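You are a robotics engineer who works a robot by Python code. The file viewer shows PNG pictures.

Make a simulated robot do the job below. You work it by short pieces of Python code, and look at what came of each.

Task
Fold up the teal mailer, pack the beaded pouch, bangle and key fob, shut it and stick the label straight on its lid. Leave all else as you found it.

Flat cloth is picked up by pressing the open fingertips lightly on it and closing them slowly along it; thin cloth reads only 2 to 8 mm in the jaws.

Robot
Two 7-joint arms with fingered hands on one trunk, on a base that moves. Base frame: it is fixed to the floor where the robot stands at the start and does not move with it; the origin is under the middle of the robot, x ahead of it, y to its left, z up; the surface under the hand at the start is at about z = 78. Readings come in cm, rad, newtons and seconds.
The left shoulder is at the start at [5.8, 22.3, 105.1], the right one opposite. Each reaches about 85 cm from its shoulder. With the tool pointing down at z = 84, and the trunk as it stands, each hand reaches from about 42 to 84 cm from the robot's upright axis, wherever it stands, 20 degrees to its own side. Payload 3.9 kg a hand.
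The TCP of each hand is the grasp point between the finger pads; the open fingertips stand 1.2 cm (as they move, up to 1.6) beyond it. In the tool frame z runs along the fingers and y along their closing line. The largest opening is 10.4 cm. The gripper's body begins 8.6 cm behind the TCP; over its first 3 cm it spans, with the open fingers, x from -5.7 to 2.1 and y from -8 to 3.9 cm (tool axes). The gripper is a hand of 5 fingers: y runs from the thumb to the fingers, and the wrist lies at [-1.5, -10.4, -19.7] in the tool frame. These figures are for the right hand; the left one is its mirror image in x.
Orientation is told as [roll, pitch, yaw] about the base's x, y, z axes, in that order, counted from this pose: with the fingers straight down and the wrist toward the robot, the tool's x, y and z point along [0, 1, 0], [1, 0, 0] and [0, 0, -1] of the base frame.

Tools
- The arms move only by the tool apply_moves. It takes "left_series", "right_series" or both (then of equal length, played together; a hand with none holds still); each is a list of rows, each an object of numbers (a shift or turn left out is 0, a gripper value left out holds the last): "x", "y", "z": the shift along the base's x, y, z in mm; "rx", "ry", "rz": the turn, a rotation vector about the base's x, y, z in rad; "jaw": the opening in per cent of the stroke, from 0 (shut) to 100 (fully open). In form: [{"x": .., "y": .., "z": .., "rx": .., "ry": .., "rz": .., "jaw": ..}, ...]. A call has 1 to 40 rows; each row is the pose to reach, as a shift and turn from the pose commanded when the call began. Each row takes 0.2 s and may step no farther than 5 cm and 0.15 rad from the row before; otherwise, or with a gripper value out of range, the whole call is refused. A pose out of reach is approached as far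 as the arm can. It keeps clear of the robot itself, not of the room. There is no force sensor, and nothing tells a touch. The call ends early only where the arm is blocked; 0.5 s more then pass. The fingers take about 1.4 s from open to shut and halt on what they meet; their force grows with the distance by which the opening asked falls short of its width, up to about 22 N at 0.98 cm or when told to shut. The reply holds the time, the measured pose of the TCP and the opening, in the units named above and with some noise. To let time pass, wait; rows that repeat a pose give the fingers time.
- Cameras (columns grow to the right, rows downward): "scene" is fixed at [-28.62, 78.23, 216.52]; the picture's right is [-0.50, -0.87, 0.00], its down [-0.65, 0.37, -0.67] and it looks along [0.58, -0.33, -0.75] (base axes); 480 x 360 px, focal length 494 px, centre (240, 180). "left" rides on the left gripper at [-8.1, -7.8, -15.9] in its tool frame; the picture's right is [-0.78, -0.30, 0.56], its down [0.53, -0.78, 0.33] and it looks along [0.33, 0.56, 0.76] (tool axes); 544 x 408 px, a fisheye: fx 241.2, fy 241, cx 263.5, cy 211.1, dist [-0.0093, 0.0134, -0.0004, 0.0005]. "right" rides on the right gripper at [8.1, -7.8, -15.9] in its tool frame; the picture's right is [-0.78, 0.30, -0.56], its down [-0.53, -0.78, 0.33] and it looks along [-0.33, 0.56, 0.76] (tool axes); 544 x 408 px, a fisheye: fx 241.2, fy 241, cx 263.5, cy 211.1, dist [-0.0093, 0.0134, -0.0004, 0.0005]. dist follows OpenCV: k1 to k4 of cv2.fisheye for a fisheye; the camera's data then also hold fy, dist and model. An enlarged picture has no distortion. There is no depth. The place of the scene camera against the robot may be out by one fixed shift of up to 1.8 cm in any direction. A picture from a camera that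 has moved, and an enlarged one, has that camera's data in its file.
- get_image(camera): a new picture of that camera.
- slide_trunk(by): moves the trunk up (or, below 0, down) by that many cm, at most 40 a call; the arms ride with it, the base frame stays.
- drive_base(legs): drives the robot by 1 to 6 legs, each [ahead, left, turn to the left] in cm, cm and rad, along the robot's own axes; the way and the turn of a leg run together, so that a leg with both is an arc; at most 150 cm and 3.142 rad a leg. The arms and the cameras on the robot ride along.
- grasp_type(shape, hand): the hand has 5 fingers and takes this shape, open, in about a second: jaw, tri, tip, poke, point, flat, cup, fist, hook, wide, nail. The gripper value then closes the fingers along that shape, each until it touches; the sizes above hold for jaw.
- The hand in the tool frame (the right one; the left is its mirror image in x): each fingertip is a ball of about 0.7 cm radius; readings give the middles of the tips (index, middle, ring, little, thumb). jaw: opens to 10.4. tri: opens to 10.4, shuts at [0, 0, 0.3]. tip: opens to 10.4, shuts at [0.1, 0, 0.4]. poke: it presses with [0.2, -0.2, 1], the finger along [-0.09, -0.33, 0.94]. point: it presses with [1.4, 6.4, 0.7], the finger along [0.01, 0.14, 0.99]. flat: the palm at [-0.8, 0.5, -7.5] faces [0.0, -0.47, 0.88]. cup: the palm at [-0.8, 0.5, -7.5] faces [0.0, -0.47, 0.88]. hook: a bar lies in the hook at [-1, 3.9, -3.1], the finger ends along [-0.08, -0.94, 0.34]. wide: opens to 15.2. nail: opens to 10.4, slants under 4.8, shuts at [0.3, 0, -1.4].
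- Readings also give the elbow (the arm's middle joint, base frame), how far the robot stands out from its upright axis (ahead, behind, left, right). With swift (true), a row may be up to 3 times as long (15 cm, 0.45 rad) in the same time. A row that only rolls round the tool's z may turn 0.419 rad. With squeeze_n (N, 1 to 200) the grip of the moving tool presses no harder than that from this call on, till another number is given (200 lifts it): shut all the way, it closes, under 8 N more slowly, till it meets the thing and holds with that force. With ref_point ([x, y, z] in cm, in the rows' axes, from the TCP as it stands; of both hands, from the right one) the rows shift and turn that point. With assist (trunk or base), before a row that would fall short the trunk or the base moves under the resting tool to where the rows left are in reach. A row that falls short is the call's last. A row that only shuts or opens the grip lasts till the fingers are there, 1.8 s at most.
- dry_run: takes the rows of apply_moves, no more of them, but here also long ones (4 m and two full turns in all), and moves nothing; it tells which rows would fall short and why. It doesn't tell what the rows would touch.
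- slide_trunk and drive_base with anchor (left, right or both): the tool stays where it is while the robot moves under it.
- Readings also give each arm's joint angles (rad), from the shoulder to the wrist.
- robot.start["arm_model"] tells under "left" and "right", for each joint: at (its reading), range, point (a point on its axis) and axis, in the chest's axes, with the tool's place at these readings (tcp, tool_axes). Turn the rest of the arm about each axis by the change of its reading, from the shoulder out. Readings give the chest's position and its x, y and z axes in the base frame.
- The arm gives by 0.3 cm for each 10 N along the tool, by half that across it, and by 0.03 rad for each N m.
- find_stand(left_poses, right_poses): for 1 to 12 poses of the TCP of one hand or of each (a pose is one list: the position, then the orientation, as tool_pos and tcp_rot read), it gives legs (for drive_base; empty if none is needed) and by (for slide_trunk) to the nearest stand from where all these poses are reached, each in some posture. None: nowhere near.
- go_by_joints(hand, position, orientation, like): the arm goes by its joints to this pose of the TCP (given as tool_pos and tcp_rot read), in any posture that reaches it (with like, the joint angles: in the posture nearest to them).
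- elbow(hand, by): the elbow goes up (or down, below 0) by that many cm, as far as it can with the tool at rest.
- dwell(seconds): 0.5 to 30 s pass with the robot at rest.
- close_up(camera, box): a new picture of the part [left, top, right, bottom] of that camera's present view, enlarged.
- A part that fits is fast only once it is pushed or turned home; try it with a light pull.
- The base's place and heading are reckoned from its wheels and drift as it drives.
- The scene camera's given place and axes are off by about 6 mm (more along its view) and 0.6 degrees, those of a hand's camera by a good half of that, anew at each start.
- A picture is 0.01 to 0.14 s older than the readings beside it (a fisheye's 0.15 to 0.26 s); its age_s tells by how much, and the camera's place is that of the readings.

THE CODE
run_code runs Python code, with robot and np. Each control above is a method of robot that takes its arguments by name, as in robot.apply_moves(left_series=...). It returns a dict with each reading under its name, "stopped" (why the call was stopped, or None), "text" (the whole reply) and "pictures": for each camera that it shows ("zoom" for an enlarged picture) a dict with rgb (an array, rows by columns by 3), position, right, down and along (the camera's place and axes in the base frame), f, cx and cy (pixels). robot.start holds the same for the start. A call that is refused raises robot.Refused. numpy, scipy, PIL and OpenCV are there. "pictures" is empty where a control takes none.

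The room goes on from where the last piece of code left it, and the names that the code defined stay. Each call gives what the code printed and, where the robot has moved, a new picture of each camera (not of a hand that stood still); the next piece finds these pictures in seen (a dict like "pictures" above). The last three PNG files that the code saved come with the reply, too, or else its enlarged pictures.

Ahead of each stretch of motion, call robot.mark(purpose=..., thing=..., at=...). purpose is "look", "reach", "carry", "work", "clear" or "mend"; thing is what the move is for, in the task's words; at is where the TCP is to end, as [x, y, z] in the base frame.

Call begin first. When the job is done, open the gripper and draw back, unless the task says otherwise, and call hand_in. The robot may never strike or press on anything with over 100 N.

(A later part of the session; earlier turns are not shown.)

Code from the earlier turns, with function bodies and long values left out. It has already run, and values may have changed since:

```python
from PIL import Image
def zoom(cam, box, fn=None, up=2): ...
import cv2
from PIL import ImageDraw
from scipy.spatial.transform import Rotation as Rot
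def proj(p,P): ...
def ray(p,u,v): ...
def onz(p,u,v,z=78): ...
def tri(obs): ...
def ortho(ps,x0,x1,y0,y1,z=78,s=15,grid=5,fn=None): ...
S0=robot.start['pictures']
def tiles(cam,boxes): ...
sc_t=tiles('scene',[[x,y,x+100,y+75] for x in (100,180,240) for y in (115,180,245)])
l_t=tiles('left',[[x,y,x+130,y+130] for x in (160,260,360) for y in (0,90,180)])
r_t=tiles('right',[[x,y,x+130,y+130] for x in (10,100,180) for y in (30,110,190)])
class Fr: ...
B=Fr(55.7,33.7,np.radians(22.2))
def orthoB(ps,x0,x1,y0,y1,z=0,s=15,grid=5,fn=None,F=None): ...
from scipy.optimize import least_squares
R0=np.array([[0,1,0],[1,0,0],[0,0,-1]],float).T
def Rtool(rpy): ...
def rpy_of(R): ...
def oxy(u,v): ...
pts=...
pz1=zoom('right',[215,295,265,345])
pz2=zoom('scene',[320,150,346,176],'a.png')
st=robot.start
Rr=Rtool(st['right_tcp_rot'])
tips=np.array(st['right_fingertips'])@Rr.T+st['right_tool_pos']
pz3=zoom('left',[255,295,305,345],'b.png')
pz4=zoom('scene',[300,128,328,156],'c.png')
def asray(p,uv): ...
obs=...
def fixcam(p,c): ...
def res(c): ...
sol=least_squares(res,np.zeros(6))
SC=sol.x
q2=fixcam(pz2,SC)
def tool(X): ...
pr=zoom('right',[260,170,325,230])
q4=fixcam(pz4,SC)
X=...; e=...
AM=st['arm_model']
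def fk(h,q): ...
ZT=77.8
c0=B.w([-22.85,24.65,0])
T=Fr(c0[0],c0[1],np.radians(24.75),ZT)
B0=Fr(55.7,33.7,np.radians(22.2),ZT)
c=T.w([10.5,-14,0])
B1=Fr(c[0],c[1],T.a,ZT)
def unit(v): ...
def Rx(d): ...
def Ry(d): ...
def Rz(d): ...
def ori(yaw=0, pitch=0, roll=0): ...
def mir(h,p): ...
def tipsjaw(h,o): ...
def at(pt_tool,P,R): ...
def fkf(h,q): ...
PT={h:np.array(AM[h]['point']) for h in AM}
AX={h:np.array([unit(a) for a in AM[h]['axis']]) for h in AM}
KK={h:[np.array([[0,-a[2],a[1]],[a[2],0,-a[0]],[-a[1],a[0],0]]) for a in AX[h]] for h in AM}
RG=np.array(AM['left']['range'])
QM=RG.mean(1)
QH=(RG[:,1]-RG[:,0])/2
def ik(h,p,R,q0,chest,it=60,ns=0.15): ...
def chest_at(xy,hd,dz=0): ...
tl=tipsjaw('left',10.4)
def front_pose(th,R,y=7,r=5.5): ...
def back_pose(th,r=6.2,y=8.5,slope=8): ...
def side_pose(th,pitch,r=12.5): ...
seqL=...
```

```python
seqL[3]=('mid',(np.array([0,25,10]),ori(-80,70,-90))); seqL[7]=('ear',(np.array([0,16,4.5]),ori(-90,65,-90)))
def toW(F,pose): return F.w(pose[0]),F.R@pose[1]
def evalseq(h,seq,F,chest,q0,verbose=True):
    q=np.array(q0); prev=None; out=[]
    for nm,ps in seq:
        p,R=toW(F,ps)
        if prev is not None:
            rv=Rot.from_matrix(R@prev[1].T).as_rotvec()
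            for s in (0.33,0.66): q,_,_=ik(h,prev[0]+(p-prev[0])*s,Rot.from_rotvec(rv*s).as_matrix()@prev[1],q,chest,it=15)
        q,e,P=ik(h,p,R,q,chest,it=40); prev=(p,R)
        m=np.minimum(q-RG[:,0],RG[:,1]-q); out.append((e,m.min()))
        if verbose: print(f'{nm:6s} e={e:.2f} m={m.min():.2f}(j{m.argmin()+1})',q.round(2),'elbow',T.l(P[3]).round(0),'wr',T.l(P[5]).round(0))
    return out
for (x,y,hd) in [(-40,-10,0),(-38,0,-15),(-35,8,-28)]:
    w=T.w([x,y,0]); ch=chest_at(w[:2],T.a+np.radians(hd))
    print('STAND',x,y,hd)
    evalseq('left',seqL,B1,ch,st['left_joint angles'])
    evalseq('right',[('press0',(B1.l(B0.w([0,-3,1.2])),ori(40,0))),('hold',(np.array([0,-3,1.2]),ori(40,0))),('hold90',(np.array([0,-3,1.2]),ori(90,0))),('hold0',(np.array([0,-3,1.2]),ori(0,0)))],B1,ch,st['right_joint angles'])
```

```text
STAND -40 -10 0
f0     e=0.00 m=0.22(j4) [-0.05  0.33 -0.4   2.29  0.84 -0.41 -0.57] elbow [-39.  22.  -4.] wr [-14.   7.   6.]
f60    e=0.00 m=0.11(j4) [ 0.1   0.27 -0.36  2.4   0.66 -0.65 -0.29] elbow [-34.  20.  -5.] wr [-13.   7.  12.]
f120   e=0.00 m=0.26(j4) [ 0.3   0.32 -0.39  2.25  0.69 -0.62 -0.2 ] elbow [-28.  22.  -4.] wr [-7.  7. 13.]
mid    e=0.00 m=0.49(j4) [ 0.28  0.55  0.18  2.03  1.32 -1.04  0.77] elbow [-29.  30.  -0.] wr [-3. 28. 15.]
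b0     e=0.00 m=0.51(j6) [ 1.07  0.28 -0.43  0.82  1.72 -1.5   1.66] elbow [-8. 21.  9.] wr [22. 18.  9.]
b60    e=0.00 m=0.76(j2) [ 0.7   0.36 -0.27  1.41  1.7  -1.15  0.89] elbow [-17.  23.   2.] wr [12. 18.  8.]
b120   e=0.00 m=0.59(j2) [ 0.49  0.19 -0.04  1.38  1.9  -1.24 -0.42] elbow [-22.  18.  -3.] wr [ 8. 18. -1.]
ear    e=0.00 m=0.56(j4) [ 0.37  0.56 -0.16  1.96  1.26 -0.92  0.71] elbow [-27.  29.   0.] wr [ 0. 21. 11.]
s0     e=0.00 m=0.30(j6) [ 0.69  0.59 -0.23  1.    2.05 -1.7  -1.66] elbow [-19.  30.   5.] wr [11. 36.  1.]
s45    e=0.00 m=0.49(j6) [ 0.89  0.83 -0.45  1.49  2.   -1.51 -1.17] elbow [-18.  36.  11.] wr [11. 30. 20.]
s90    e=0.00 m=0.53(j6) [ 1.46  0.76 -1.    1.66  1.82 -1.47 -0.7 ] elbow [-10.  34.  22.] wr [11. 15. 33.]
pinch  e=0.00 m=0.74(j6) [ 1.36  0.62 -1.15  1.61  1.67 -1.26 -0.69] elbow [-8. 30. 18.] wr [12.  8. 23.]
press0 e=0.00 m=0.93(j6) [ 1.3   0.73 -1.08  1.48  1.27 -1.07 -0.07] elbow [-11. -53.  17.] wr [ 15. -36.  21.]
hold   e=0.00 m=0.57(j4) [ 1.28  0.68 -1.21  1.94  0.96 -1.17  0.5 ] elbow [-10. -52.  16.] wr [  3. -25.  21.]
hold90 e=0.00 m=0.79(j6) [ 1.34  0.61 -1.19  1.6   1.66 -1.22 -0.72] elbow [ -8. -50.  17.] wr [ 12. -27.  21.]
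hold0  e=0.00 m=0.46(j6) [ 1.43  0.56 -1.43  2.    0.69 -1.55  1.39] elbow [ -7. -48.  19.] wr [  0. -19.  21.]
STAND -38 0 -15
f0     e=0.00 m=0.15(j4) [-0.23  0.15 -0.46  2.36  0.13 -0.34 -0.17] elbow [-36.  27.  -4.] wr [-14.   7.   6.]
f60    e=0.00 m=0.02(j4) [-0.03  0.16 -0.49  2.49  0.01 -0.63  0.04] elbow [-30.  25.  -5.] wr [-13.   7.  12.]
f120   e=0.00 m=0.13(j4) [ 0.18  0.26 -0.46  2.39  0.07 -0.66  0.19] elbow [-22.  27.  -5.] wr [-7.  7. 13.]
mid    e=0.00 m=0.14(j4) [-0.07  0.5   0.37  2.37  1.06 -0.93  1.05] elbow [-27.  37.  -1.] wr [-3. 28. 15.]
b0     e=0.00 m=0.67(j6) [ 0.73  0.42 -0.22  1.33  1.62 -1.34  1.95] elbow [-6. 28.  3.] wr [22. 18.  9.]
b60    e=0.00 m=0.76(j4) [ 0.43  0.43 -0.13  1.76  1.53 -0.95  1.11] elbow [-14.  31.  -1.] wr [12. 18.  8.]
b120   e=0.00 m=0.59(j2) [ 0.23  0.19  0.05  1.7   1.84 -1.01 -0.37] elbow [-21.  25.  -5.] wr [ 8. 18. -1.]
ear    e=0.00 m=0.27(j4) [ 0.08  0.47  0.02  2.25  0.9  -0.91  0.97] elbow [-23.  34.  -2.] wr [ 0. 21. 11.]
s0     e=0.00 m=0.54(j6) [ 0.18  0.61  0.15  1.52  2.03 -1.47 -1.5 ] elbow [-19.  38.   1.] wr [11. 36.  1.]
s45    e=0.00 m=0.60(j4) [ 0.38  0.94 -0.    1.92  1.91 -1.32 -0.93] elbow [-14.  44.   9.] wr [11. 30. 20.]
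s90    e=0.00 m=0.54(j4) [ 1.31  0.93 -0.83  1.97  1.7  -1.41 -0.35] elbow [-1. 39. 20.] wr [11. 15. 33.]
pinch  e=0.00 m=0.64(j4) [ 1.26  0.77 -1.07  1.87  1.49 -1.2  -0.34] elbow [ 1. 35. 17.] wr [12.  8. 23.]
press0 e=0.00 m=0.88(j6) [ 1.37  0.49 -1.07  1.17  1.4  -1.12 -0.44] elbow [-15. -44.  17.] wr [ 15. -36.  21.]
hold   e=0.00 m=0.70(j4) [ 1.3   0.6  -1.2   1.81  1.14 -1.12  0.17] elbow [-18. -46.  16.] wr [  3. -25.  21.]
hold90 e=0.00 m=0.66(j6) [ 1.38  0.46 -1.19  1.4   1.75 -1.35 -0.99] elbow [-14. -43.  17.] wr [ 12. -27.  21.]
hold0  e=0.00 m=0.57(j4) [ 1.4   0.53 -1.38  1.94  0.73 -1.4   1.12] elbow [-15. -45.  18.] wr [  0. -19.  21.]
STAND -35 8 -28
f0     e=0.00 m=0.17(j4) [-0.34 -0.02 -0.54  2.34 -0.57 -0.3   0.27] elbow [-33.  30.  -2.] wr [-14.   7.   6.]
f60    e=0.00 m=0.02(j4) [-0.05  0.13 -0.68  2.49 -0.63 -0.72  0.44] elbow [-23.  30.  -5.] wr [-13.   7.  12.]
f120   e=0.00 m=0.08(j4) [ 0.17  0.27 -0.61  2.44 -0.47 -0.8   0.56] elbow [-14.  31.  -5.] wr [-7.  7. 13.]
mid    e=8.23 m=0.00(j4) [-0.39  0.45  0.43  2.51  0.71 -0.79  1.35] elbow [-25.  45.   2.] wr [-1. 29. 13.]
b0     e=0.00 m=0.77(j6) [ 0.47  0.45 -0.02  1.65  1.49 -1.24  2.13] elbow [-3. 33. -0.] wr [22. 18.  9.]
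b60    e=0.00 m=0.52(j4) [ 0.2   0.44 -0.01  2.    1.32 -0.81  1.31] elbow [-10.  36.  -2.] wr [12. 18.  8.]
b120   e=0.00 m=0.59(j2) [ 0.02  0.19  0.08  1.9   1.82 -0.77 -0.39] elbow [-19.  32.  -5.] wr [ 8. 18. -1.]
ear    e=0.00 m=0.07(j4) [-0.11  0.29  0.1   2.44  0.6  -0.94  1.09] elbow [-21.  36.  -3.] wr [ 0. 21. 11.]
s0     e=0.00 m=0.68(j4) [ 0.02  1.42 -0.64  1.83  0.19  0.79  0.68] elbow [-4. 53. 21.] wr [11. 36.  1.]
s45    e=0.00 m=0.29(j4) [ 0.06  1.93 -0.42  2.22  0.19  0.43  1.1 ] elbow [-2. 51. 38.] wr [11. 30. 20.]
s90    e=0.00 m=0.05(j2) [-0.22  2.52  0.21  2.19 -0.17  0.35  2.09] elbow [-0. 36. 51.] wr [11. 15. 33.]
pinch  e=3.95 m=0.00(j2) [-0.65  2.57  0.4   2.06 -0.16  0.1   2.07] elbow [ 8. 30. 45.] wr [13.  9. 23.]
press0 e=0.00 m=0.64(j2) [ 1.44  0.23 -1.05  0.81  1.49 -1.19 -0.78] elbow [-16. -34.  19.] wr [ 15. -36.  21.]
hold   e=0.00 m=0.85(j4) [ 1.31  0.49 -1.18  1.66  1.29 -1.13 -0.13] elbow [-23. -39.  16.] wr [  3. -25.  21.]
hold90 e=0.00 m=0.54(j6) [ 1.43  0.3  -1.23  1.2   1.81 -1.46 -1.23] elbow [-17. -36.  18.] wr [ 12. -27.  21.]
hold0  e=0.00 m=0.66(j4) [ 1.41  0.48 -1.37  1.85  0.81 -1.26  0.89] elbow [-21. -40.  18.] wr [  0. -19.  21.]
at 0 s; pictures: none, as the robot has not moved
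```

```python
from scipy.spatial.transform import Slerp
CMD={}; LAST=dict(st); JAW={'left':100.0,'right':100.0}
def meas(h,r=None):
    r=r or LAST; return np.array(r[h+'_tool_pos'],float),Rtool(r[h+'_tcp_rot'])
def sync(*hs):
    for h in hs or ('left','right'): CMD[h]=meas(h)
def tipsW(h,r=None):
    r=r or LAST; p,R=meas(h,r); return np.array(r[h+'_fingertips'])@R.T+p
def upd(r):
    for k,v in r.items():
        if k!='pictures': LAST[k]=v
    return r
def report(F=None,hs=('left','right')):
    F=F or BX
    print('t',LAST['time_s'],'stopped',LAST['stopped'])
    for h in hs:
        p,R=meas(h); e=F.R.T@(p-CMD[h][0]); er=F.R.T@Rot.from_matrix(R@CMD[h][1].T).as_rotvec()
        print(h,'tcp',F.l(p).round(2),'err',e.round(2),er.round(3),'open',LAST[h+'_opening'],LAST[h+'_shape'],'q',np.round(LAST[h+'_joint angles'],2),'elbow',F.l(LAST[h+'_elbow']).round(0))
        print('   tips',F.l(tipsW(h)).round(2).tolist())
def dense(h,wps,F,v,w,smooth):
    # wps: (pos,R[,jaw[,speed]]) in frame F
    P=[CMD[h][0]];Rs=[CMD[h][1]];J=[JAW[h]];V=[]
    for x in wps:
        P.append(F.w(x[0])); Rs.append(F.R@x[1]); J.append(x[2] if len(x)>2 and x[2] is not None else J[-1]); V.append(x[3] if len(x)>3 else v)
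    P=np.array(P); J=np.array(J,float); t=[0]
    for i in range(len(V)):
        a=Rot.from_matrix(Rs[i+1]@Rs[i].T).magnitude()
        t.append(t[-1]+max(np.linalg.norm(P[i+1]-P[i])/V[i],a/w,abs(J[i+1]-J[i])/14,1e-3))
    return np.array(t),P,Slerp(t,Rot.from_matrix(Rs)),J
def plan(paths,F=None,v=3.0,w=0.125,smooth=0.0,n=None):
    F=F or BX; D={h:dense(h,x,F,v,w,smooth) for h,x in paths.items()}
    N=n or int(np.ceil(max(d[0][-1] for d in D.values())))+1
    # gentle start and end
    sp=np.ones(N)
    if N>=4: sp[0]=0.55; sp[-1]=0.5
    u=np.cumsum(sp)/sp.sum(); out={}
    for h,(t,P,S,J) in D.items():
        rows=[]
        for k,s in enumerate(u):
            tt=min(s*t[-1],t[-1]); hw=min(smooth,tt,t[-1]-tt); ts=np.clip(tt+np.linspace(-hw,hw,9),0,t[-1])
            p=np.array([np.interp(ts,t,P[:,i]).mean() for i in range(3)]); R=S(ts).mean().as_matrix()
            rows.append((p,R,float(np.interp(tt,t,J))))
        out[h]=rows
    return out
def torows(h,rows):
    p0,Rc=CMD[h]; o=[]
    for p,R,j in rows:
        d=(p-p0)*10; rv=Rot.from_matrix(R@Rc.T).as_rotvec()
        o.append(dict(x=float(d[0]),y=float(d[1]),z=float(d[2]),rx=float(rv[0]),ry=float(rv[1]),rz=float(rv[2]),jaw=float(np.clip(j,0,100))))
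    return o
def dry(pl):
    N=len(next(iter(pl.values()))); idx=list(range(N)) if N<=40 else list(np.linspace(0,N-1,40).round().astype(int))
    r=robot.dry_run(**{h+'_series':torows(h,[x[i] for i in idx]) for h,x in pl.items()}); print('dry',N,r['text'][:900]); return r
def run(pl,**kw):
    N=len(next(iter(pl.values()))); k=int(np.ceil(N/40)); L=int(np.ceil(N/k))
    for a in range(0,N,L):
        seg={h:x[a:a+L] for h,x in pl.items()}
        r=upd(robot.apply_moves(**{h+'_series':torows(h,x) for h,x in seg.items()},**kw))
        for h,x in seg.items(): CMD[h]=x[-1][:2]; JAW[h]=x[-1][2]
        if r['stopped']:
            print('STOPPED',r['text']); sync(*seg.keys()); break
    return r
def mark(purpose,thing,pl=None,h=None,at_=None):
    if at_ is None:
        h=h or next(iter(pl)); at_=pl[h][-1][0]
    robot.mark(purpose=purpose,thing=thing,at=[round(float(a),1) for a in at_])
def leg_to(xy,hd):
    x,y,a=LAST['robot x, y, heading']; d=Rz(-np.degrees(a))[:2,:2]@(np.array(xy[:2])-[x,y]); th=hd-a
    if abs(th)<1e-3: return [float(d[0]),float(d[1]),0.0]
    V=np.array([[np.sin(th),-(1-np.cos(th))],[1-np.cos(th),np.sin(th)]])/th
    u=np.linalg.solve(V,d); return [float(u[0]),float(u[1]),float(th)]
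BX=B0; sync()
w=T.w([-41.5,-11,0]); leg=leg_to(w,T.a); print(leg,w)
robot.mark(purpose='reach',thing='teal mailer',at=[float(a) for a in T.w([16.5,-11,22.2]).round(1)])
r=upd(robot.drive_base(legs=[leg])); print(r['text']); sync(); report()
```

```text
[-3.1628325928532055, 21.932264048012833, 0.42596898986859655] [-7.85260286 20.52509392 77.8       ]
time_s: 2.2
left_tool_pos: [5.62, 77.83, 89.99]
left_tcp_rot: [-0.005, 0.001, 0.43]
left_opening: 10.38
left_shape: jaw
left_fingertips: [[-0.64, 5.79, 0.3], [1.03, 5.88, 0.38], [2.82, 6.0, -0.01], [4.2, 5.72, -1.9], [-0.07, -5.87, 0.15]]
left_joint angles: [-0.065, 1.025, 0.871, 2.175, 1.246, -1.696, 0.162]
left_elbow: [-25.97, 67.96, 89.66]
right_tool_pos: [44.99, 44.59, 99.98]
right_tcp_rot: [-0.003, 0.004, 0.43]
right_opening: 10.36
right_shape: jaw
right_fingertips: [[0.54, 5.85, 0.3], [-1.06, 5.9, 0.47], [-2.78, 5.92, -0.02], [-4.25, 5.68, -1.91], [0.08, -5.87, 0.22]]
right_joint angles: [1.728, 0.185, -1.072, 1.499, 0.881, -1.81, 1.059]
right_elbow: [38.32, 12.13, 105.87]
trunk travel left (down, up): [-17.5, 21.6]
robot x, y, heading: [-7.66, 20.19, 0.431]
stands out: [65.6, 42.4, 58.2, 33.6]
chest position: [-6.08, 21.22, 105.7]
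chest axes: [[0.8958, 0.4116, -0.1677], [-0.418, 0.9085, -0.0028], [0.1512, 0.0725, 0.9858]]
t 2.2 stopped None
left tcp [-29.69  59.78  12.19] err [0. 0. 0.] [0. 0. 0.] open 10.38 jaw q [-0.06  1.02  0.87  2.17  1.25 -1.7   0.16] elbow [-63.  63.  12.]
   tips [[-23.88, 59.39, 11.89], [-23.86, 61.06, 11.8], [-23.82, 62.85, 12.18], [-24.16, 64.23, 14.06], [-35.56, 59.46, 12.05]]
right tcp [-5.8  14.13 22.18] err [0. 0. 0.] [0. 0. 0.] open 10.36 jaw q [ 1.73  0.18 -1.07  1.5   0.88 -1.81  1.06] elbow [-24. -13.  28.]
   tips [[0.02, 14.92, 21.85], [0.14, 13.32, 21.69], [0.23, 11.6, 22.18], [0.06, 10.13, 24.08], [-11.67, 13.96, 21.98]]
at 2 s; pictures: scene, right, left
```

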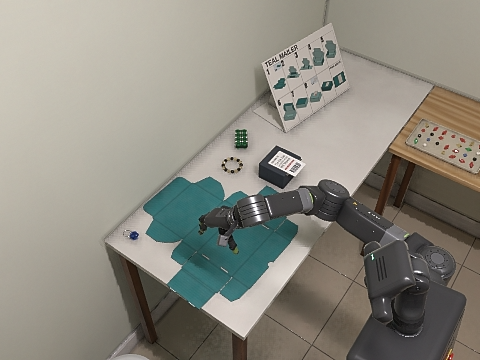

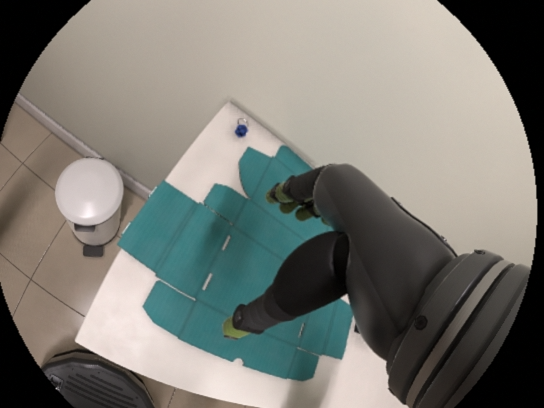

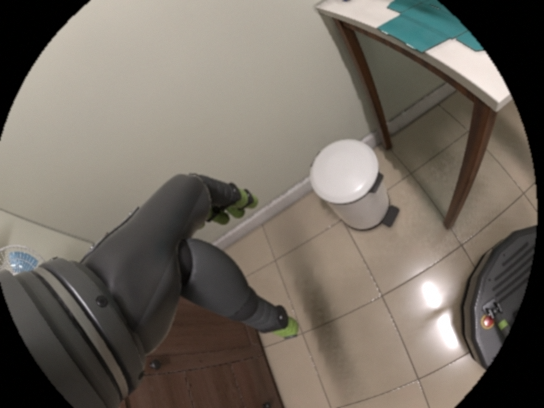

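```python
def Hm(R=np.eye(3),t=(0,0,0)):
    M=np.eye(4); M[:3,:3]=R; M[:3,3]=t; return M
def ap(M,P): return np.asarray(P,float)@M[:3,:3].T+M[:3,3]
def hinge(p,ax,deg):
    R=Rot.from_rotvec(np.radians(deg)*np.array(ax,float)).as_matrix(); p=np.array(p,float); return Hm(R,p-R@p)
ZM=0.1
ANG=dict(F=0,B=0,lid=0,tuck=0,eFL=0,eFR=0,eBL=0,eBR=0,dL=0,dR=0,oL=0,sL=0,iL=0,oR=0,sR=0,iR=0)
def panels(A=None):
    A={**ANG,**(A or {})}; o={}
    def add(n,M,xy): o[n]=ap(M,[[x,y,ZM] for x,y in xy])
    I=np.eye(4); add('base',I,[(-7.5,-11.55),(7.5,-11.55),(7.5,11.55),(-7.5,11.55)])
    MF=hinge((-7.5,0,ZM),(0,1,0),A['F']); add('F',MF,[(-7.5,-11.3),(-7.5,11.3),(-14.65,11.3),(-14.65,1.1),(-13.55,0),(-14.65,-1.1),(-14.65,-11.3)])
    MB=hinge((7.5,0,ZM),(0,-1,0),A['B']); add('B',MB,[(7.5,-11.3),(7.5,11.3),(14.65,11.3),(14.65,-11.3)])
    ML=MB@hinge((14.65,0,ZM),(0,-1,0),A['lid']); add('lid',ML,[(14.65,-10.55),(14.65,10.55),(29.15,10.55),(29.15,-10.55)])
    MT=ML@hinge((29.15,0,ZM),(0,-1,0),A['tuck']); add('tuck',MT,[(29.15,-10.05),(29.15,10.05),(33.6,10.05),(35.1,9.5),(35.7,8.1),(35.7,-8.1),(35.1,-9.5),(33.6,-10.05)])
    for s,k in ((1,'L'),(-1,'R')):
        add('eF'+k,MF@hinge((0,s*11.3,ZM),(s,0,0),A['eF'+k]),[(-7.8,s*11.3),(-7.8,s*17.9),(-8.2,s*18.35),(-12.85,s*18.35),(-14.15,s*15.85),(-14.45,s*11.3)])
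        add('eB'+k,MB@hinge((0,s*11.3,ZM),(s,0,0),A['eB'+k]),[(7.8,s*11.3),(7.8,s*17.9),(8.2,s*18.35),(12.85,s*18.35),(14.15,s*15.85),(14.45,s*11.3)])
        add('d'+k,ML@hinge((0,s*10.55,ZM),(s,0,0),A['d'+k]),[(14.8,s*10.55),(15.0,s*11.7),(15.9,s*13.2),(18,s*15),(20.9,s*16.75),(26.3,s*16.75),(28.45,s*10.55)])
        M1=hinge((0,s*11.55,ZM),(s,0,0),A['o'+k]); add('o'+k,M1,[(-7.65,s*11.55),(7.65,s*11.55),(7.65,s*18.85),(-7.65,s*18.85)])
        M2=M1@hinge((0,s*18.85,ZM),(s,0,0),A['s'+k]); add('s'+k,M2,[(-7.25,s*18.85),(7.25,s*18.85),(7.25,s*19.45),(-7.25,s*19.45)])
        M3=M2@hinge((0,s*19.45,ZM),(s,0,0),A['i'+k]); add('i'+k,M3,[(-7.25,s*19.45),(7.25,s*19.45),(6.95,s*26.45),(5.4,s*26.45),(5.25,s*26.8),(2.65,s*26.8),(2.5,s*26.45),(-2.5,s*26.45),(-2.65,s*26.8),(-5.25,s*26.8),(-5.4,s*26.45),(-6.95,s*26.45)])
        for x in (-1,1): add(f'slot{k}{x}',I,[(x*2.4,s*10.7),(x*5.5,s*10.7),(x*5.5,s*11.2),(x*2.4,s*11.2)])
    return o
HC={'left':np.zeros(6),'right':np.zeros(6)}
DRIFT=Hm()   # true floor frame -> reckoned frame
def cam(p,name):
    if name=='scene':
        q=fixcam(p,SC); q['position']=ap(DRIFT,q['position'])
        for k in ('right','down','along'): q[k]=DRIFT[:3,:3]@q[k]
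        return q
    return p
def look(name,box=None):
    if box is None: return cam(robot.get_image(camera=name)['pictures'][name],name)
    return cam(zoom(name,[int(b) for b in box]),name)
def lookat(name,P,half=None,pad=12,F=None):
    F=F or BX; p=look(name); uv=proj(p,F.w(np.atleast_2d(P))); h,w=p['rgb'].shape[:2]
    lo=uv.min(0)-pad; hi=uv.max(0)+pad
    return look(name,[max(0,lo[0]),max(0,lo[1]),min(w,hi[0]),min(h,hi[1])])
def overlay(p,fn,A=None,F=None,up=2,only=None,pts=None,lines=None,col=(255,0,0,170),model=True):
    F=F or BX; im=Image.fromarray(p['rgb']); im=im.resize((im.width*up,im.height*up),Image.LANCZOS); d=ImageDraw.Draw(im,'RGBA')
    def poly(Q,c,close=True):
        Q=np.asarray(Q,float); Q=np.r_[Q,Q[:1]] if close else Q
        for a,b in zip(Q[:-1],Q[1:]):
            W=F.w(np.linspace(a,b,8))
            if ((W-p['position'])@p['along']).min()<0.5: continue
            uv=(proj(p,W)+OFF)*up; d.line([tuple(x) for x in uv],fill=c,width=1)
    if model:
        for n,Q in panels(A).items():
            if only is None or n in only: poly(Q,col)
    for Q in lines or []: poly(Q,(255,255,0,200),False)
    if pts is not None:
        for u,v in (proj(p,F.w(np.atleast_2d(pts)))+OFF)*up: d.ellipse([u-3,v-3,u+3,v+3],outline=(0,255,255,255))
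    im.save(fn); return im
OFF=0.0
TE=[B0.l(T.w([[57,0,0],[0,0,0],[0,-60,0]]))]
p=look('right',[70,140,360,390]); overlay(p,'a.png',lines=TE)
p=look('left',[310,0,520,130]); overlay(p,'b.png',lines=TE)
pl=look('left'); print(T.l(onz(pl,258,335,0)),T.l(onz(pl,283,405,0)))
p=look('scene',[110,150,310,320]); overlay(p,'c.png',lines=TE,pts=B0.l(tipsW('right')))
```

```text
[  0.63501735 100.85080543 -77.8       ] [-39.13104402 100.20133777 -77.8       ]
at 2 s; pictures: a.png, b.png, c.png
```

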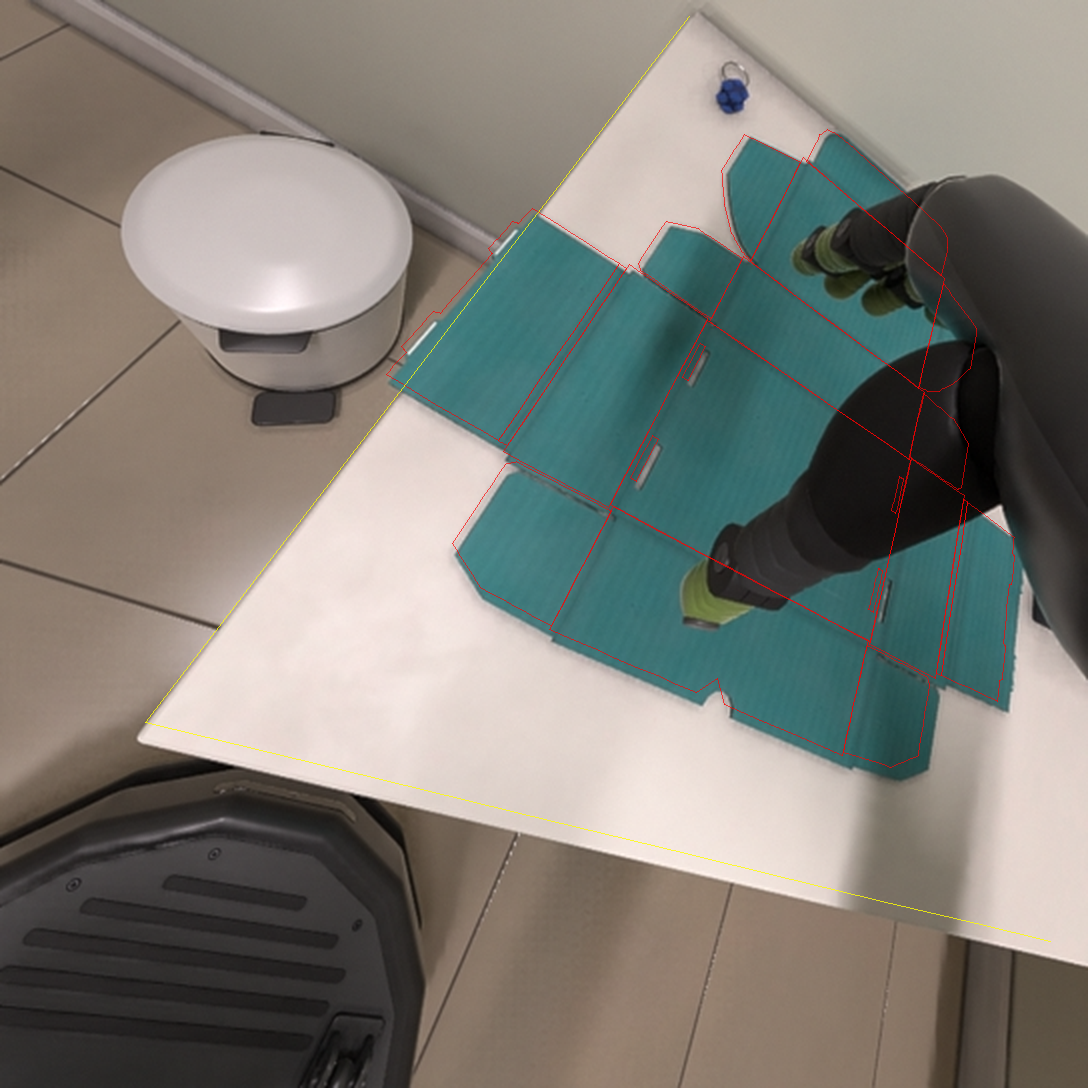

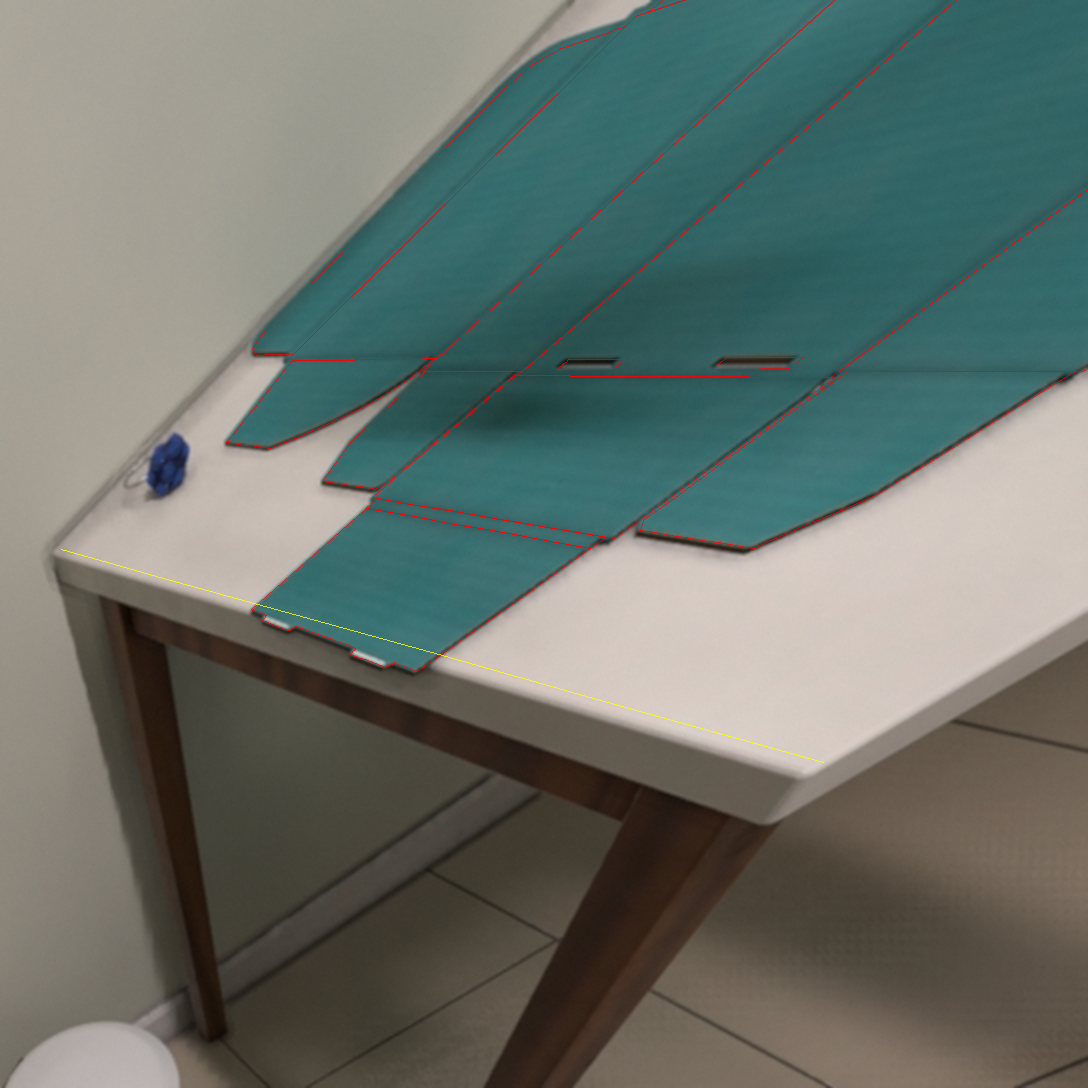

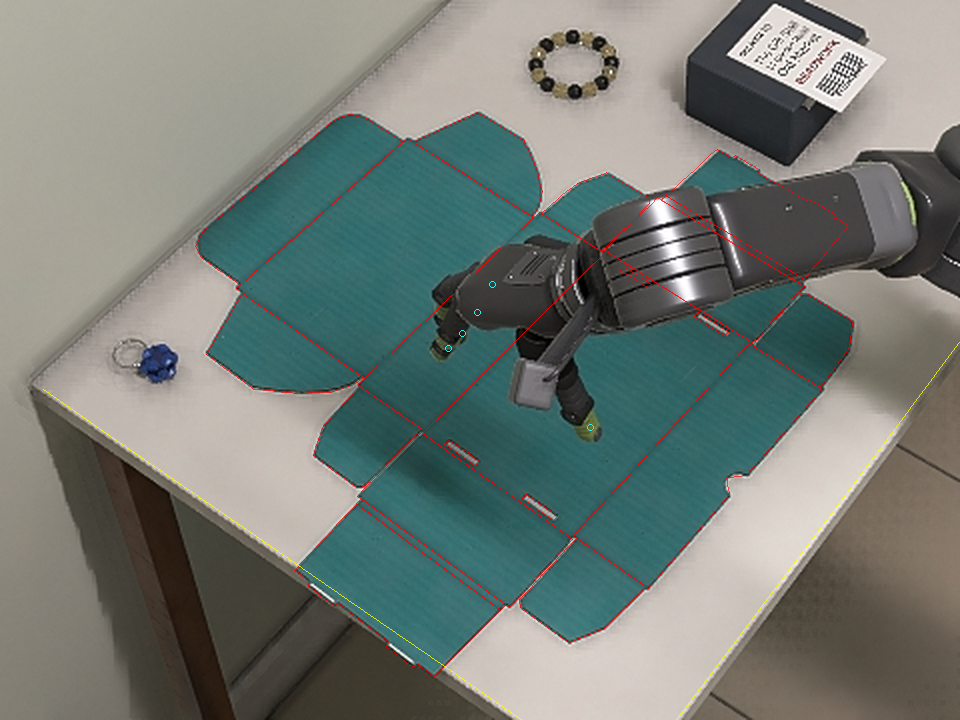

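```python
from scipy.ndimage import map_coordinates
half=[(-14.65,1.3),(-14.65,11.3),None,(-14.45,11.4),(-14.15,15.85),(-12.85,18.35),(-8.2,18.35),None,(-7.25,19.45),(-6.95,26.45),(-5.6,26.45),None,(-2.3,26.45),(2.3,26.45),None,(5.6,26.45),(6.95,26.45),(7.25,19.45),None,(8.2,18.35),(12.85,18.35),(14.15,15.85),(14.45,11.9),None,(20.9,16.75),(26.3,16.75),(28.45,10.55),None,(29.3,10.05),(33.4,10.05),None,(35.7,7.5),(35.7,0)]
OUT=[]
for s in (1,-1):
    for a,b in zip(half[:-1],half[1:]):
        if a is None or b is None: continue
        a=np.array([a[0],s*a[1]]); b=np.array([b[0],s*b[1]]); L=np.linalg.norm(b-a); t=(b-a)/L; n=s*np.array([-t[1],t[0]])
        for u in np.linspace(0.2,0.8,max(2,int(L/1.2))): OUT.append((a+(b-a)*u,n,t))
def edgeobs(ps,F,rng=0.9):
    o=[]
    for xy,n,t in OUT:
        ss=np.linspace(-rng,rng,61); P=F.w(np.c_[xy+ss[:,None]*n,np.full(61,0.1)])
        for p in ps[::-1]:
            if ((P-p['position'])@p['along']).min()<1: continue
            uv=proj(p,P); h,w=p['rgb'].shape[:2]
            if uv.min()<2 or uv[:,0].max()>w-3 or uv[:,1].max()>h-3: continue
            c=np.stack([map_coordinates(p['rgb'][...,k].astype(float),[uv[:,1]-0.5,uv[:,0]-0.5],order=1) for k in range(3)],1)
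            i0=c[:6].mean(0); o0=c[-6:].mean(0)
            if not(i0[1]>1.35*i0[0] and i0[1]>60 and o0[0]>140 and abs(o0[0]-o0[1])<25): break
            k=np.argmax(c[:,0]>(i0[0]+o0[0])/2)
            if 5<k<56: o.append((p,ray(p,*uv[k]),xy,n,t))
            break
    return o
r_t2=tiles('right',[[x,y,x+100,y+100] for x in (110,190,260) for y in (130,210,290)])
l_t2=tiles('left',[[350,0,450,70],[400,0,500,70]])
sc_t2=[cam(p,'scene') for p in sc_t]
sets=[('left',meas('left',st),0,edgeobs(l_t,B0)),('right',meas('right',st),0,edgeobs(r_t,B0)),('right',meas('right'),1,edgeobs(r_t2,B0)),('left',meas('left'),1,edgeobs(l_t2,B0)),('scene',None,0,edgeobs(sc_t2,B0))]
print([len(s[3]) for s in sets])
thumbobs=[('right',meas('right',st),pz1,(410/2,690/2),st['right_fingertips'][4]),('left',meas('left',st),pz3,(712/2,672/2),st['left_fingertips'][4])]
def corr(o,d,c,pose):
    R=pose[1]; return o+R@c[:3], R@Rot.from_rotvec(c[3:]).apply(R.T@d)
def resb(x):
    F=Fr(B0.o[0]+x[0],B0.o[1]+x[1],B0.a+x[2],ZT+x[3]); sx,sy=1+x[4],1+x[5]; r=[]
    for k,(nm,pose,moved,ob) in enumerate(sets):
        pe=Rot.from_rotvec(x[27+3*k:30+3*k])
        for p,d,xy,n,t in ob:
            o=np.array(p['position'],float)
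            if nm=='scene': o=o+x[18:21]; d=Rot.from_rotvec(x[21:24]).apply(d)
            else: o,d=corr(o,pe.apply(d),x[6:12] if nm=='left' else x[12:18],pose)
            if moved: Rd=Rz(np.degrees(x[26])); o=Rd@(o-[0,20,0])+[x[24],20+x[25],0]; d=Rd@d
            ol=F.l(o); dl=F.R.T@d; X=np.array([xy[0]*sx,xy[1]*sy,0.1]); N=unit(np.cross(np.r_[t,0],X-ol))
            r.append(np.linalg.norm(X-ol)*(N@dl)/0.12)
    r+=[x[3]/0.3,x[4]/0.01,x[5]/0.01]
    for a in (6,12): r+=list(x[a:a+3]/0.2)+list(x[a+3:a+6]/0.004)
    r+=list(x[18:21]/1)+list(x[21:24]/0.006)+[x[24]/0.4,x[25]/0.4,x[26]/0.005]+list(x[27:]/0.002)
    return np.array(r)
sb=least_squares(resb,np.zeros(42),loss='soft_l1'); x=sb.x
print('blank',x[:6].round(3),'L',x[6:12].round(3),'R',x[12:18].round(3),'sc',x[18:24].round(3),'drift',x[24:27].round(3),x[27:].round(4),np.median(np.abs(resb(x)))*0.12,sep='\n')
```

```text
[94, 61, 62, 40, 85]
blank
[-0.154 -0.123 -0.002  0.04   0.003  0.004]
L
[-0.152 -0.2   -0.232  0.003  0.002  0.003]
R
[ 0.099  0.228  0.241  0.003  0.002 -0.001]
sc
[ 0.034  0.176 -0.452 -0.003 -0.     0.001]
drift
[ 0.259  0.14  -0.001]
[-0.0001 -0.0003  0.0007 -0.0022 -0.0004 -0.0002  0.0019  0.004   0.0004
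  0.      0.0011 -0.0017  0.      0.      0.    ]
0.020773107898870446
at 2 s; pictures: 069_zoom.png, 070_zoom.png, 071_zoom.png
```

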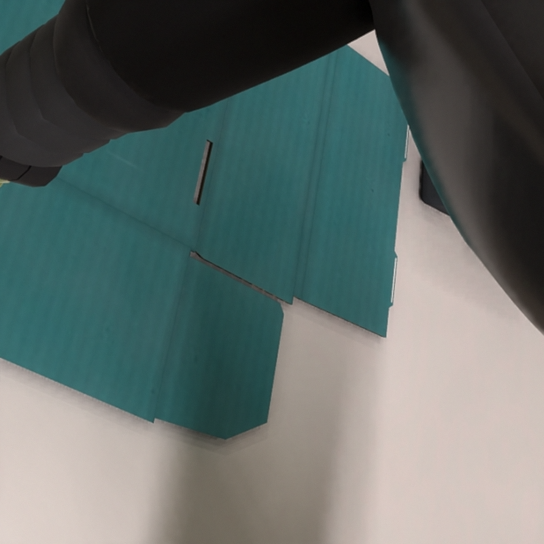

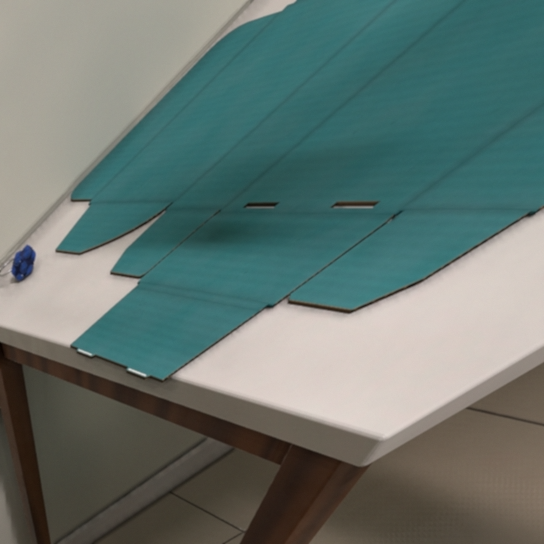

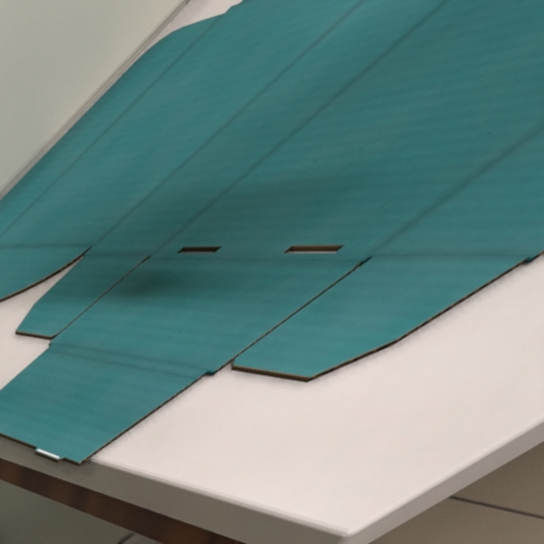

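```python
xb=sb.x.copy(); HC={'left':xb[6:12],'right':xb[12:18]}
SC2=xb[18:24]
DRIFT=Hm(np.eye(3),(-0.27,-0.085,0))
def cam(p,name):
    if name=='scene':
        q=fixcam(fixcam(p,SC),SC2); q['position']=ap(DRIFT,q['position'])
        for k in ('right','down','along'): q[k]=DRIFT[:3,:3]@q[k]
        return q
    R=meas(name)[1]; return fixcam(p,np.r_[R@HC[name][:3],R@HC[name][3:]])
ZT=77.85
B0=Fr(55.27,33.49,np.radians(22.14),ZT); BX=B0
p=look('right',[70,140,360,390])
def tab_pt(u,v): return onz(p,u/2,v/2,ZT-0.2)
a,b,c_=tab_pt(137,741),tab_pt(1087,966),tab_pt(695,10)
print(a,np.degrees(np.arctan2(*(a-b)[[1,0]]))-90,np.degrees(np.arctan2(*(c_-a)[[1,0]])),np.linalg.norm(c_-a))
T=Fr(a[0],a[1],np.radians(24.7),ZT); print('blank in T',T.l(B0.o))
c=T.w([10.8,-14.0,0]); B1=Fr(c[0],c[1],T.a,ZT)
def handcaps(h,jaw):
    o=jaw*0.104; tp=tipsjaw('right',o); s=o/10.4; C=[]
    mcp=np.array([[1.1,2.0,-7.6],[-0.9,2.3,-7.9],[-2.7,2.1,-7.6],[-4.4,1.6,-8.2]])
    for i in range(4):
        a,b=mcp[i],tp[i]; d=unit(b-a); n=np.array([0,d[2],-d[1]]); bl=0.45+1.2*(1-s)
        pip=a+(b-a)*0.47+n*bl; dip=a+(b-a)*0.78+n*bl*0.7
        C+=[(f'f{i}p',a,pip,1.0),(f'f{i}m',pip,dip,0.92),(f'f{i}d',dip,b,0.75),(f'palm{i}',a+[0,-0.4,-0.6],np.array([a[0]*0.75-0.4,-4.3,-12.0]),1.7)]
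    cmc=np.array([0,-5.0,-10.8]); b=tp[4]; m=cmc+(b-cmc)*0.52+np.array([0.2,-0.4-0.6*(1-s),0]); ip=cmc+(b-cmc)*0.79+np.array([0.2,-0.15-0.5*(1-s),0])
    C+=[('t0',cmc,m-unit(m-cmc)*1.2,1.8),('t1',m,ip,1.05),('td',ip,b,0.8)]
    C+=[('flange',np.array([-1.5,-5.8,-13.6]),np.array([-1.5,-9,-17.8]),3.9),('wrist',np.array([-1.5,-10.4,-19.7]),np.array([-1.5,-10.4,-19.71]),6.0),('cam',np.array([8.3,-8.3,-16.6]),np.array([8.4,-8.4,-16.8]),2.4),('brk',np.array([8.3,-8.3,-16.8]),np.array([2,-9,-18]),1.1)]
    return [(n,mir(h,a),mir(h,b),r) for n,a,b,r in C]
def spheres(h,pose,F=None,caps=None):
    F=F or BX; p,R=pose[0],pose[1]; N=[];P=[];Rr=[]
    for n,a,b,r in caps or handcaps(h,pose[2]):
        for s in np.linspace(0,1,max(2,int(np.linalg.norm(b-a)/0.7)+1)): N.append(n);P.append(a+(b-a)*s);Rr.append(r)
    return N,F.l(np.array(P)@R.T+p),np.array(Rr)
def dpoly(P,Q):
    n=unit(np.cross(Q[1]-Q[0],Q[-1]-Q[0])); h=(P-Q[0])@n; E=np.roll(Q,-1,0)-Q
    t=np.clip(((P[:,None]-Q)*E).sum(-1)/(E*E).sum(-1),0,1); de=np.linalg.norm(P[:,None]-Q-t[...,None]*E,axis=-1).min(1)
    u=unit(E[0]); v=np.cross(n,u); q=np.c_[(Q-Q[0])@u,(Q-Q[0])@v].astype(np.float32); pp=np.c_[(P-Q[0])@u,(P-Q[0])@v]
    ins=np.array([cv2.pointPolygonTest(q,(float(a),float(b)),False)>0 for a,b in pp])
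    return np.where(ins,np.abs(h),de)
def dbox(P,lo,hi):
    d=np.maximum(np.array(lo)-P,P-np.array(hi)); return np.linalg.norm(np.maximum(d,0),axis=1)+np.minimum(d.max(1),0)
DISP=(np.array([24.3,-66,0]),np.array([35.5,-53.5,8]))
def clear(h,pose,A=None,F=None,other=None,thr=0.6,caps=None):
    F=F or BX; N,P,r=spheres(h,pose,F,caps); out=[]
    def rep(nm,d):
        i=d.argmin()
        if d[i]<thr: out.append(f'{nm}:{N[i]} {d[i]:.1f}')
    PT_=T.l(F.w(P)); rep('table',dbox(PT_,(0,-140,-2.2),(58,0,0))-r); rep('apron',dbox(PT_,(2.5,-140,-80),(58,-2.5,-2))-r); rep('disp',dbox(PT_,*DISP)-r)
    if A is not None:
        for n,Q in panels(A).items():
            if not n.startswith('slot'): rep(n,dpoly(P,Q)-r-0.09)
    if other is not None:
        N2,P2,r2=spheres('left' if h=='right' else 'right',other,F); D=np.linalg.norm(P[:,None]-P2,axis=-1)-r[:,None]-r2
        i,j=np.unravel_index(D.argmin(),D.shape)
        if D[i,j]<3: out.append(f'HANDS {N[i]}-{N2[j]} {D[i,j]:.1f}')
    return out
def W3(F,ps,j): return (F.w(ps[0]),F.R@ps[1],j)
hold=W3(B1,(np.array([2.5,-5,1.2]),ori(40,0)),10)
for th in (-15,0,30,60,90,120,135):
    lp=W3(B1,front_pose(th,ori(-45,55),y=8),100)
    print(th,clear('left',lp,dict(F=max(th,0)),B1,hold),clear('right',hold,dict(F=max(th,0)),B1))
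```

```text
[24.79729815 47.69942436 77.65      ] 24.58614300206041 24.874752973874227 58.53627572625621
blank in T [ 21.74704825 -25.64291698   0.        ]
-15 ['F:t1 -0.9', 'eFL:t1 0.1'] ['table:f1d 0.0', 'base:f1d -0.1']
0 ['F:td -0.8'] ['table:f1d 0.0', 'base:f1d -0.1']
30 ['F:t1 -0.6'] ['table:f1d 0.0', 'base:f1d -0.1']
60 ['F:td -0.0'] ['table:f1d 0.0', 'base:f1d -0.1']
90 ['F:td -0.0'] ['table:f1d 0.0', 'base:f1d -0.1']
120 ['F:td -0.0'] ['table:f1d 0.0', 'base:f1d -0.1']
135 ['F:td -0.0'] ['table:f1d 0.0', 'base:f1d -0.1']
at 2 s; pictures: 072_zoom.png
```

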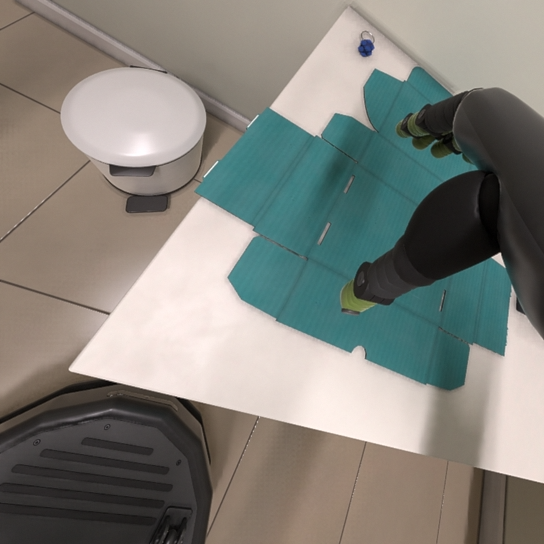

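```python
def inF(ps,Fa,Fb): return (Fb.l(Fa.w(ps[0])),Fb.R.T@Fa.R@ps[1])+tuple(ps[2:])
RH=ori(40,0)
ready=at(tl[4],[-20,11,-0.5],ori(-45,65))
pl=plan({'right':[(np.array([1.5,-3,7]),RH,12),(np.array([2.5,-5,4]),RH,12,2),(np.array([2.5,-5,1.0]),RH,12,1.0)],
         'left':[inF(ready,B1,B0)+(100,)]},F=B0,smooth=1.0)
dry(pl)
for i in range(0,len(pl['left']),2): print(i,clear('left',pl['left'][i],{},B0,pl['right'][i]),clear('right',pl['right'][i],{},B0))
seq=[ready]+[front_pose(t,ori(-45,60),y=8) for t in (-15,30,60,90,125)]+[seqL[i][1] for i in range(3,12)]
r=robot.dry_run(left_series=torows('left',[W3(B1,s,100) for s in seq])); print(r['text'])
```

```text
dry 15 left hand would fall short: row 6, 7, 8, 9, 10, 11, 12, 13, 14, 15 (row 6: joint 4 at its end (1 is at the shoulder); short by 3.1 cm and 0.087 rad; another posture of the arm reaches the last pose; with assist the robot looks for a place from which the rows are in reach)
left fingertips at the last pose, as now bent (base frame): [[22.2, 38.6, 88.2], [22.9, 40.1, 88.3], [23.2, 41.8, 88.5], [21.9, 43.9, 89.1], [17.6, 40.9, 77.7]]
right fingertips at the last pose, as now bent (base frame): [[61.6, 35.0, 78.8], [63.1, 34.3, 78.7], [64.6, 33.5, 79.1], [65.9, 32.7, 81.0], [56.7, 24.4, 78.9]]
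0 [] []
2 [] []
4 [] []
6 [] []
8 [] []
10 [] []
12 [] []
14 [] ['table:f1d -0.2', 'base:f1d -0.3']
left hand would fall short: row 1, 2, 3, 4, 5, 6 (row 1: joint 4 at its end (1 is at the shoulder); short by 27.7 cm and 0.925 rad; another posture of the arm reaches the last pose; with assist the robot looks for a place from which the rows are in reach)
left fingertips at the last pose, as now bent (base frame): [[37.6, 43.9, 81.3], [39.2, 44.5, 81.2], [40.8, 45.2, 81.6], [42.0, 46.1, 83.5], [33.2, 54.8, 81.4]]
at 2 s; pictures: scene
```

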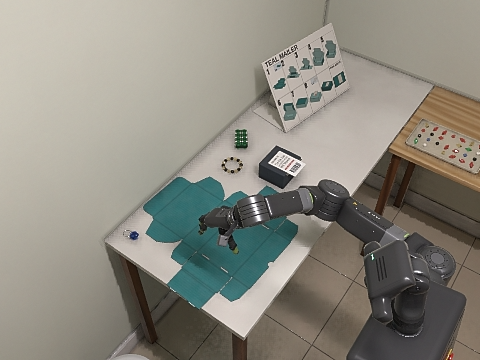

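```python
def chest(): return np.array(LAST['chest position']),np.array(LAST['chest axes']).T
def simik(h,rows,q0=None,step=1,show=True):
    q=np.array(LAST[h+'_joint angles'] if q0 is None else q0); ch=chest(); worst=(9,)
    for i in range(0,len(rows),step):
        q,e,P=ik(h,rows[i][0],rows[i][1],q,ch,it=14,ns=0.1); m=np.minimum(q-RG[:,0],RG[:,1]-q)
        if m.min()-e<worst[0]: worst=(round(m.min()-e,2),i,int(m.argmin())+1,round(e,2))
    if show: print('simik',h,'worst margin,row,joint,err',worst,'end q',q.round(2))
    return q
RF=ori(-58,60)
ready=at(tl[4],[-18.5,13,-2.0],RF)
lw=[(np.array([-9,44,8.]),ori(-35,30),100),(np.array([-11,25,5.]),ori(-58,55),100),ready+(100,)]
pl=plan({'right':[(np.array([1.5,-3,7]),RH,12),(np.array([2.5,-5,4]),RH,12,2),(np.array([2.5,-5,1.0]),RH,12,1.0)],
         'left':[inF(x,B1,B0) for x in lw]},F=B0,smooth=1.5,v=3.8)
simik('left',pl['left']); simik('right',pl['right']); dry(pl)
for i in range(0,len(pl['left']),2): print(i,clear('left',pl['left'][i],{},B0,pl['right'][i]),clear('right',pl['right'][i],{},B0))
seq=lw+[front_pose(t,RF,y=8) for t in (-15,30,60,90,125)]+[seqL[i][1] for i in range(3,12)]
r=robot.dry_run(left_series=torows('left',[W3(B1,s,100) for s in seq])); print(r['text'])
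for th in (-15,0,30,60,90,120,135):
    lp=W3(B1,front_pose(th,RF,y=8),100)
    print(th,clear('left',lp,dict(F=max(th,0)),B1,hold))
```

```text
simik left worst margin,row,joint,err (np.float64(0.24), 16, 4, np.float64(0.0)) end q [-0.23  0.13  0.14  2.28  1.7  -1.02 -1.27]
simik right worst margin,row,joint,err (np.float64(0.27), 0, 6, np.float64(0.0)) end q [ 1.38  0.67 -1.16  1.3   1.32 -1.02 -0.11]
dry 17 every row is in reach
left fingertips at the last pose, as now bent (base frame): [[22.8, 39.6, 86.2], [23.9, 40.9, 86.3], [24.5, 42.5, 86.6], [23.8, 44.7, 87.3], [18.2, 43.3, 76.2]]
right fingertips at the last pose, as now bent (base frame): [[61.6, 35.0, 78.8], [63.1, 34.3, 78.7], [64.6, 33.5, 79.1], [65.9, 32.7, 81.0], [56.7, 24.4, 78.9]]
0 [] []
2 [] []
4 [] []
6 [] []
8 [] []
10 [] []
12 [] []
14 [] []
16 [] ['table:f1d -0.2', 'base:f1d -0.3']
every row is in reach
left fingertips at the last pose, as now bent (base frame): [[37.6, 43.9, 81.3], [39.2, 44.5, 81.2], [40.8, 45.2, 81.6], [42.0, 46.1, 83.5], [33.2, 54.8, 81.4]]
-15 ['F:t1 -0.9', 'eFL:t1 -0.7']
0 ['F:td -0.8', 'eFL:t1 0.2']
30 ['F:t1 -0.7', 'eFL:t1 0.2']
60 ['F:td -0.0']
90 ['F:td -0.0']
120 ['F:td -0.0']
135 ['F:td -0.0']
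at 2 s; pictures: scene
```

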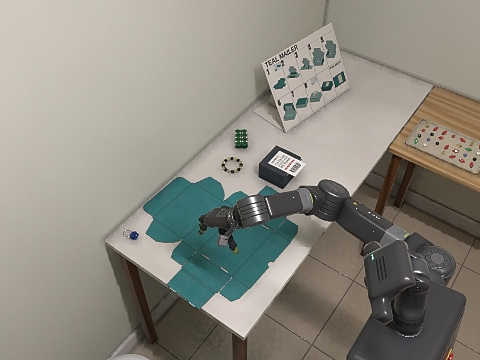

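```python
mark('reach','teal mailer',pl,'right')
r=run(pl); report(B0)
p=lookat('left',[[2.5,-5,0],[2.5,-5,14],[-8,-12,0],[10,2,0]],F=B0); overlay(p,'a.png',pts=B0.l(tipsW('right')))
p=lookat('right',[[2.5,-5,0],[2.5,-5,3]],F=B0,pad=50); overlay(p,'b.png',pts=B0.l(tipsW('right')))
```

```text
t 6.0 stopped None
left tcp [-29.14  20.83   3.63] err [-0.21 -0.17  0.38] [0.007 0.    0.004] open 10.38 jaw q [-0.26  0.23  0.09  2.3   1.74 -0.91 -1.28] elbow [-70.  41.  -3.]
   tips [[-27.86, 17.84, 8.47], [-26.43, 18.69, 8.52], [-25.12, 19.94, 8.82], [-25.0, 22.18, 9.54], [-30.8, 23.13, -1.51]]
right tcp [ 2.39 -5.15  1.6 ] err [-0.11 -0.15  0.6 ] [ 0.003 -0.005 -0.004] open 1.41 jaw q [ 1.33  0.66 -1.06  1.33  1.26 -1.08 -0.11] elbow [-31. -28.  18.]
   tips [[2.98, -3.84, 1.22], [4.1, -5.11, 1.13], [5.18, -6.38, 1.55], [6.3, -7.37, 2.8], [1.23, -6.09, 1.4]]
at 6 s; pictures: scene, right, left, a.png, b.png
```

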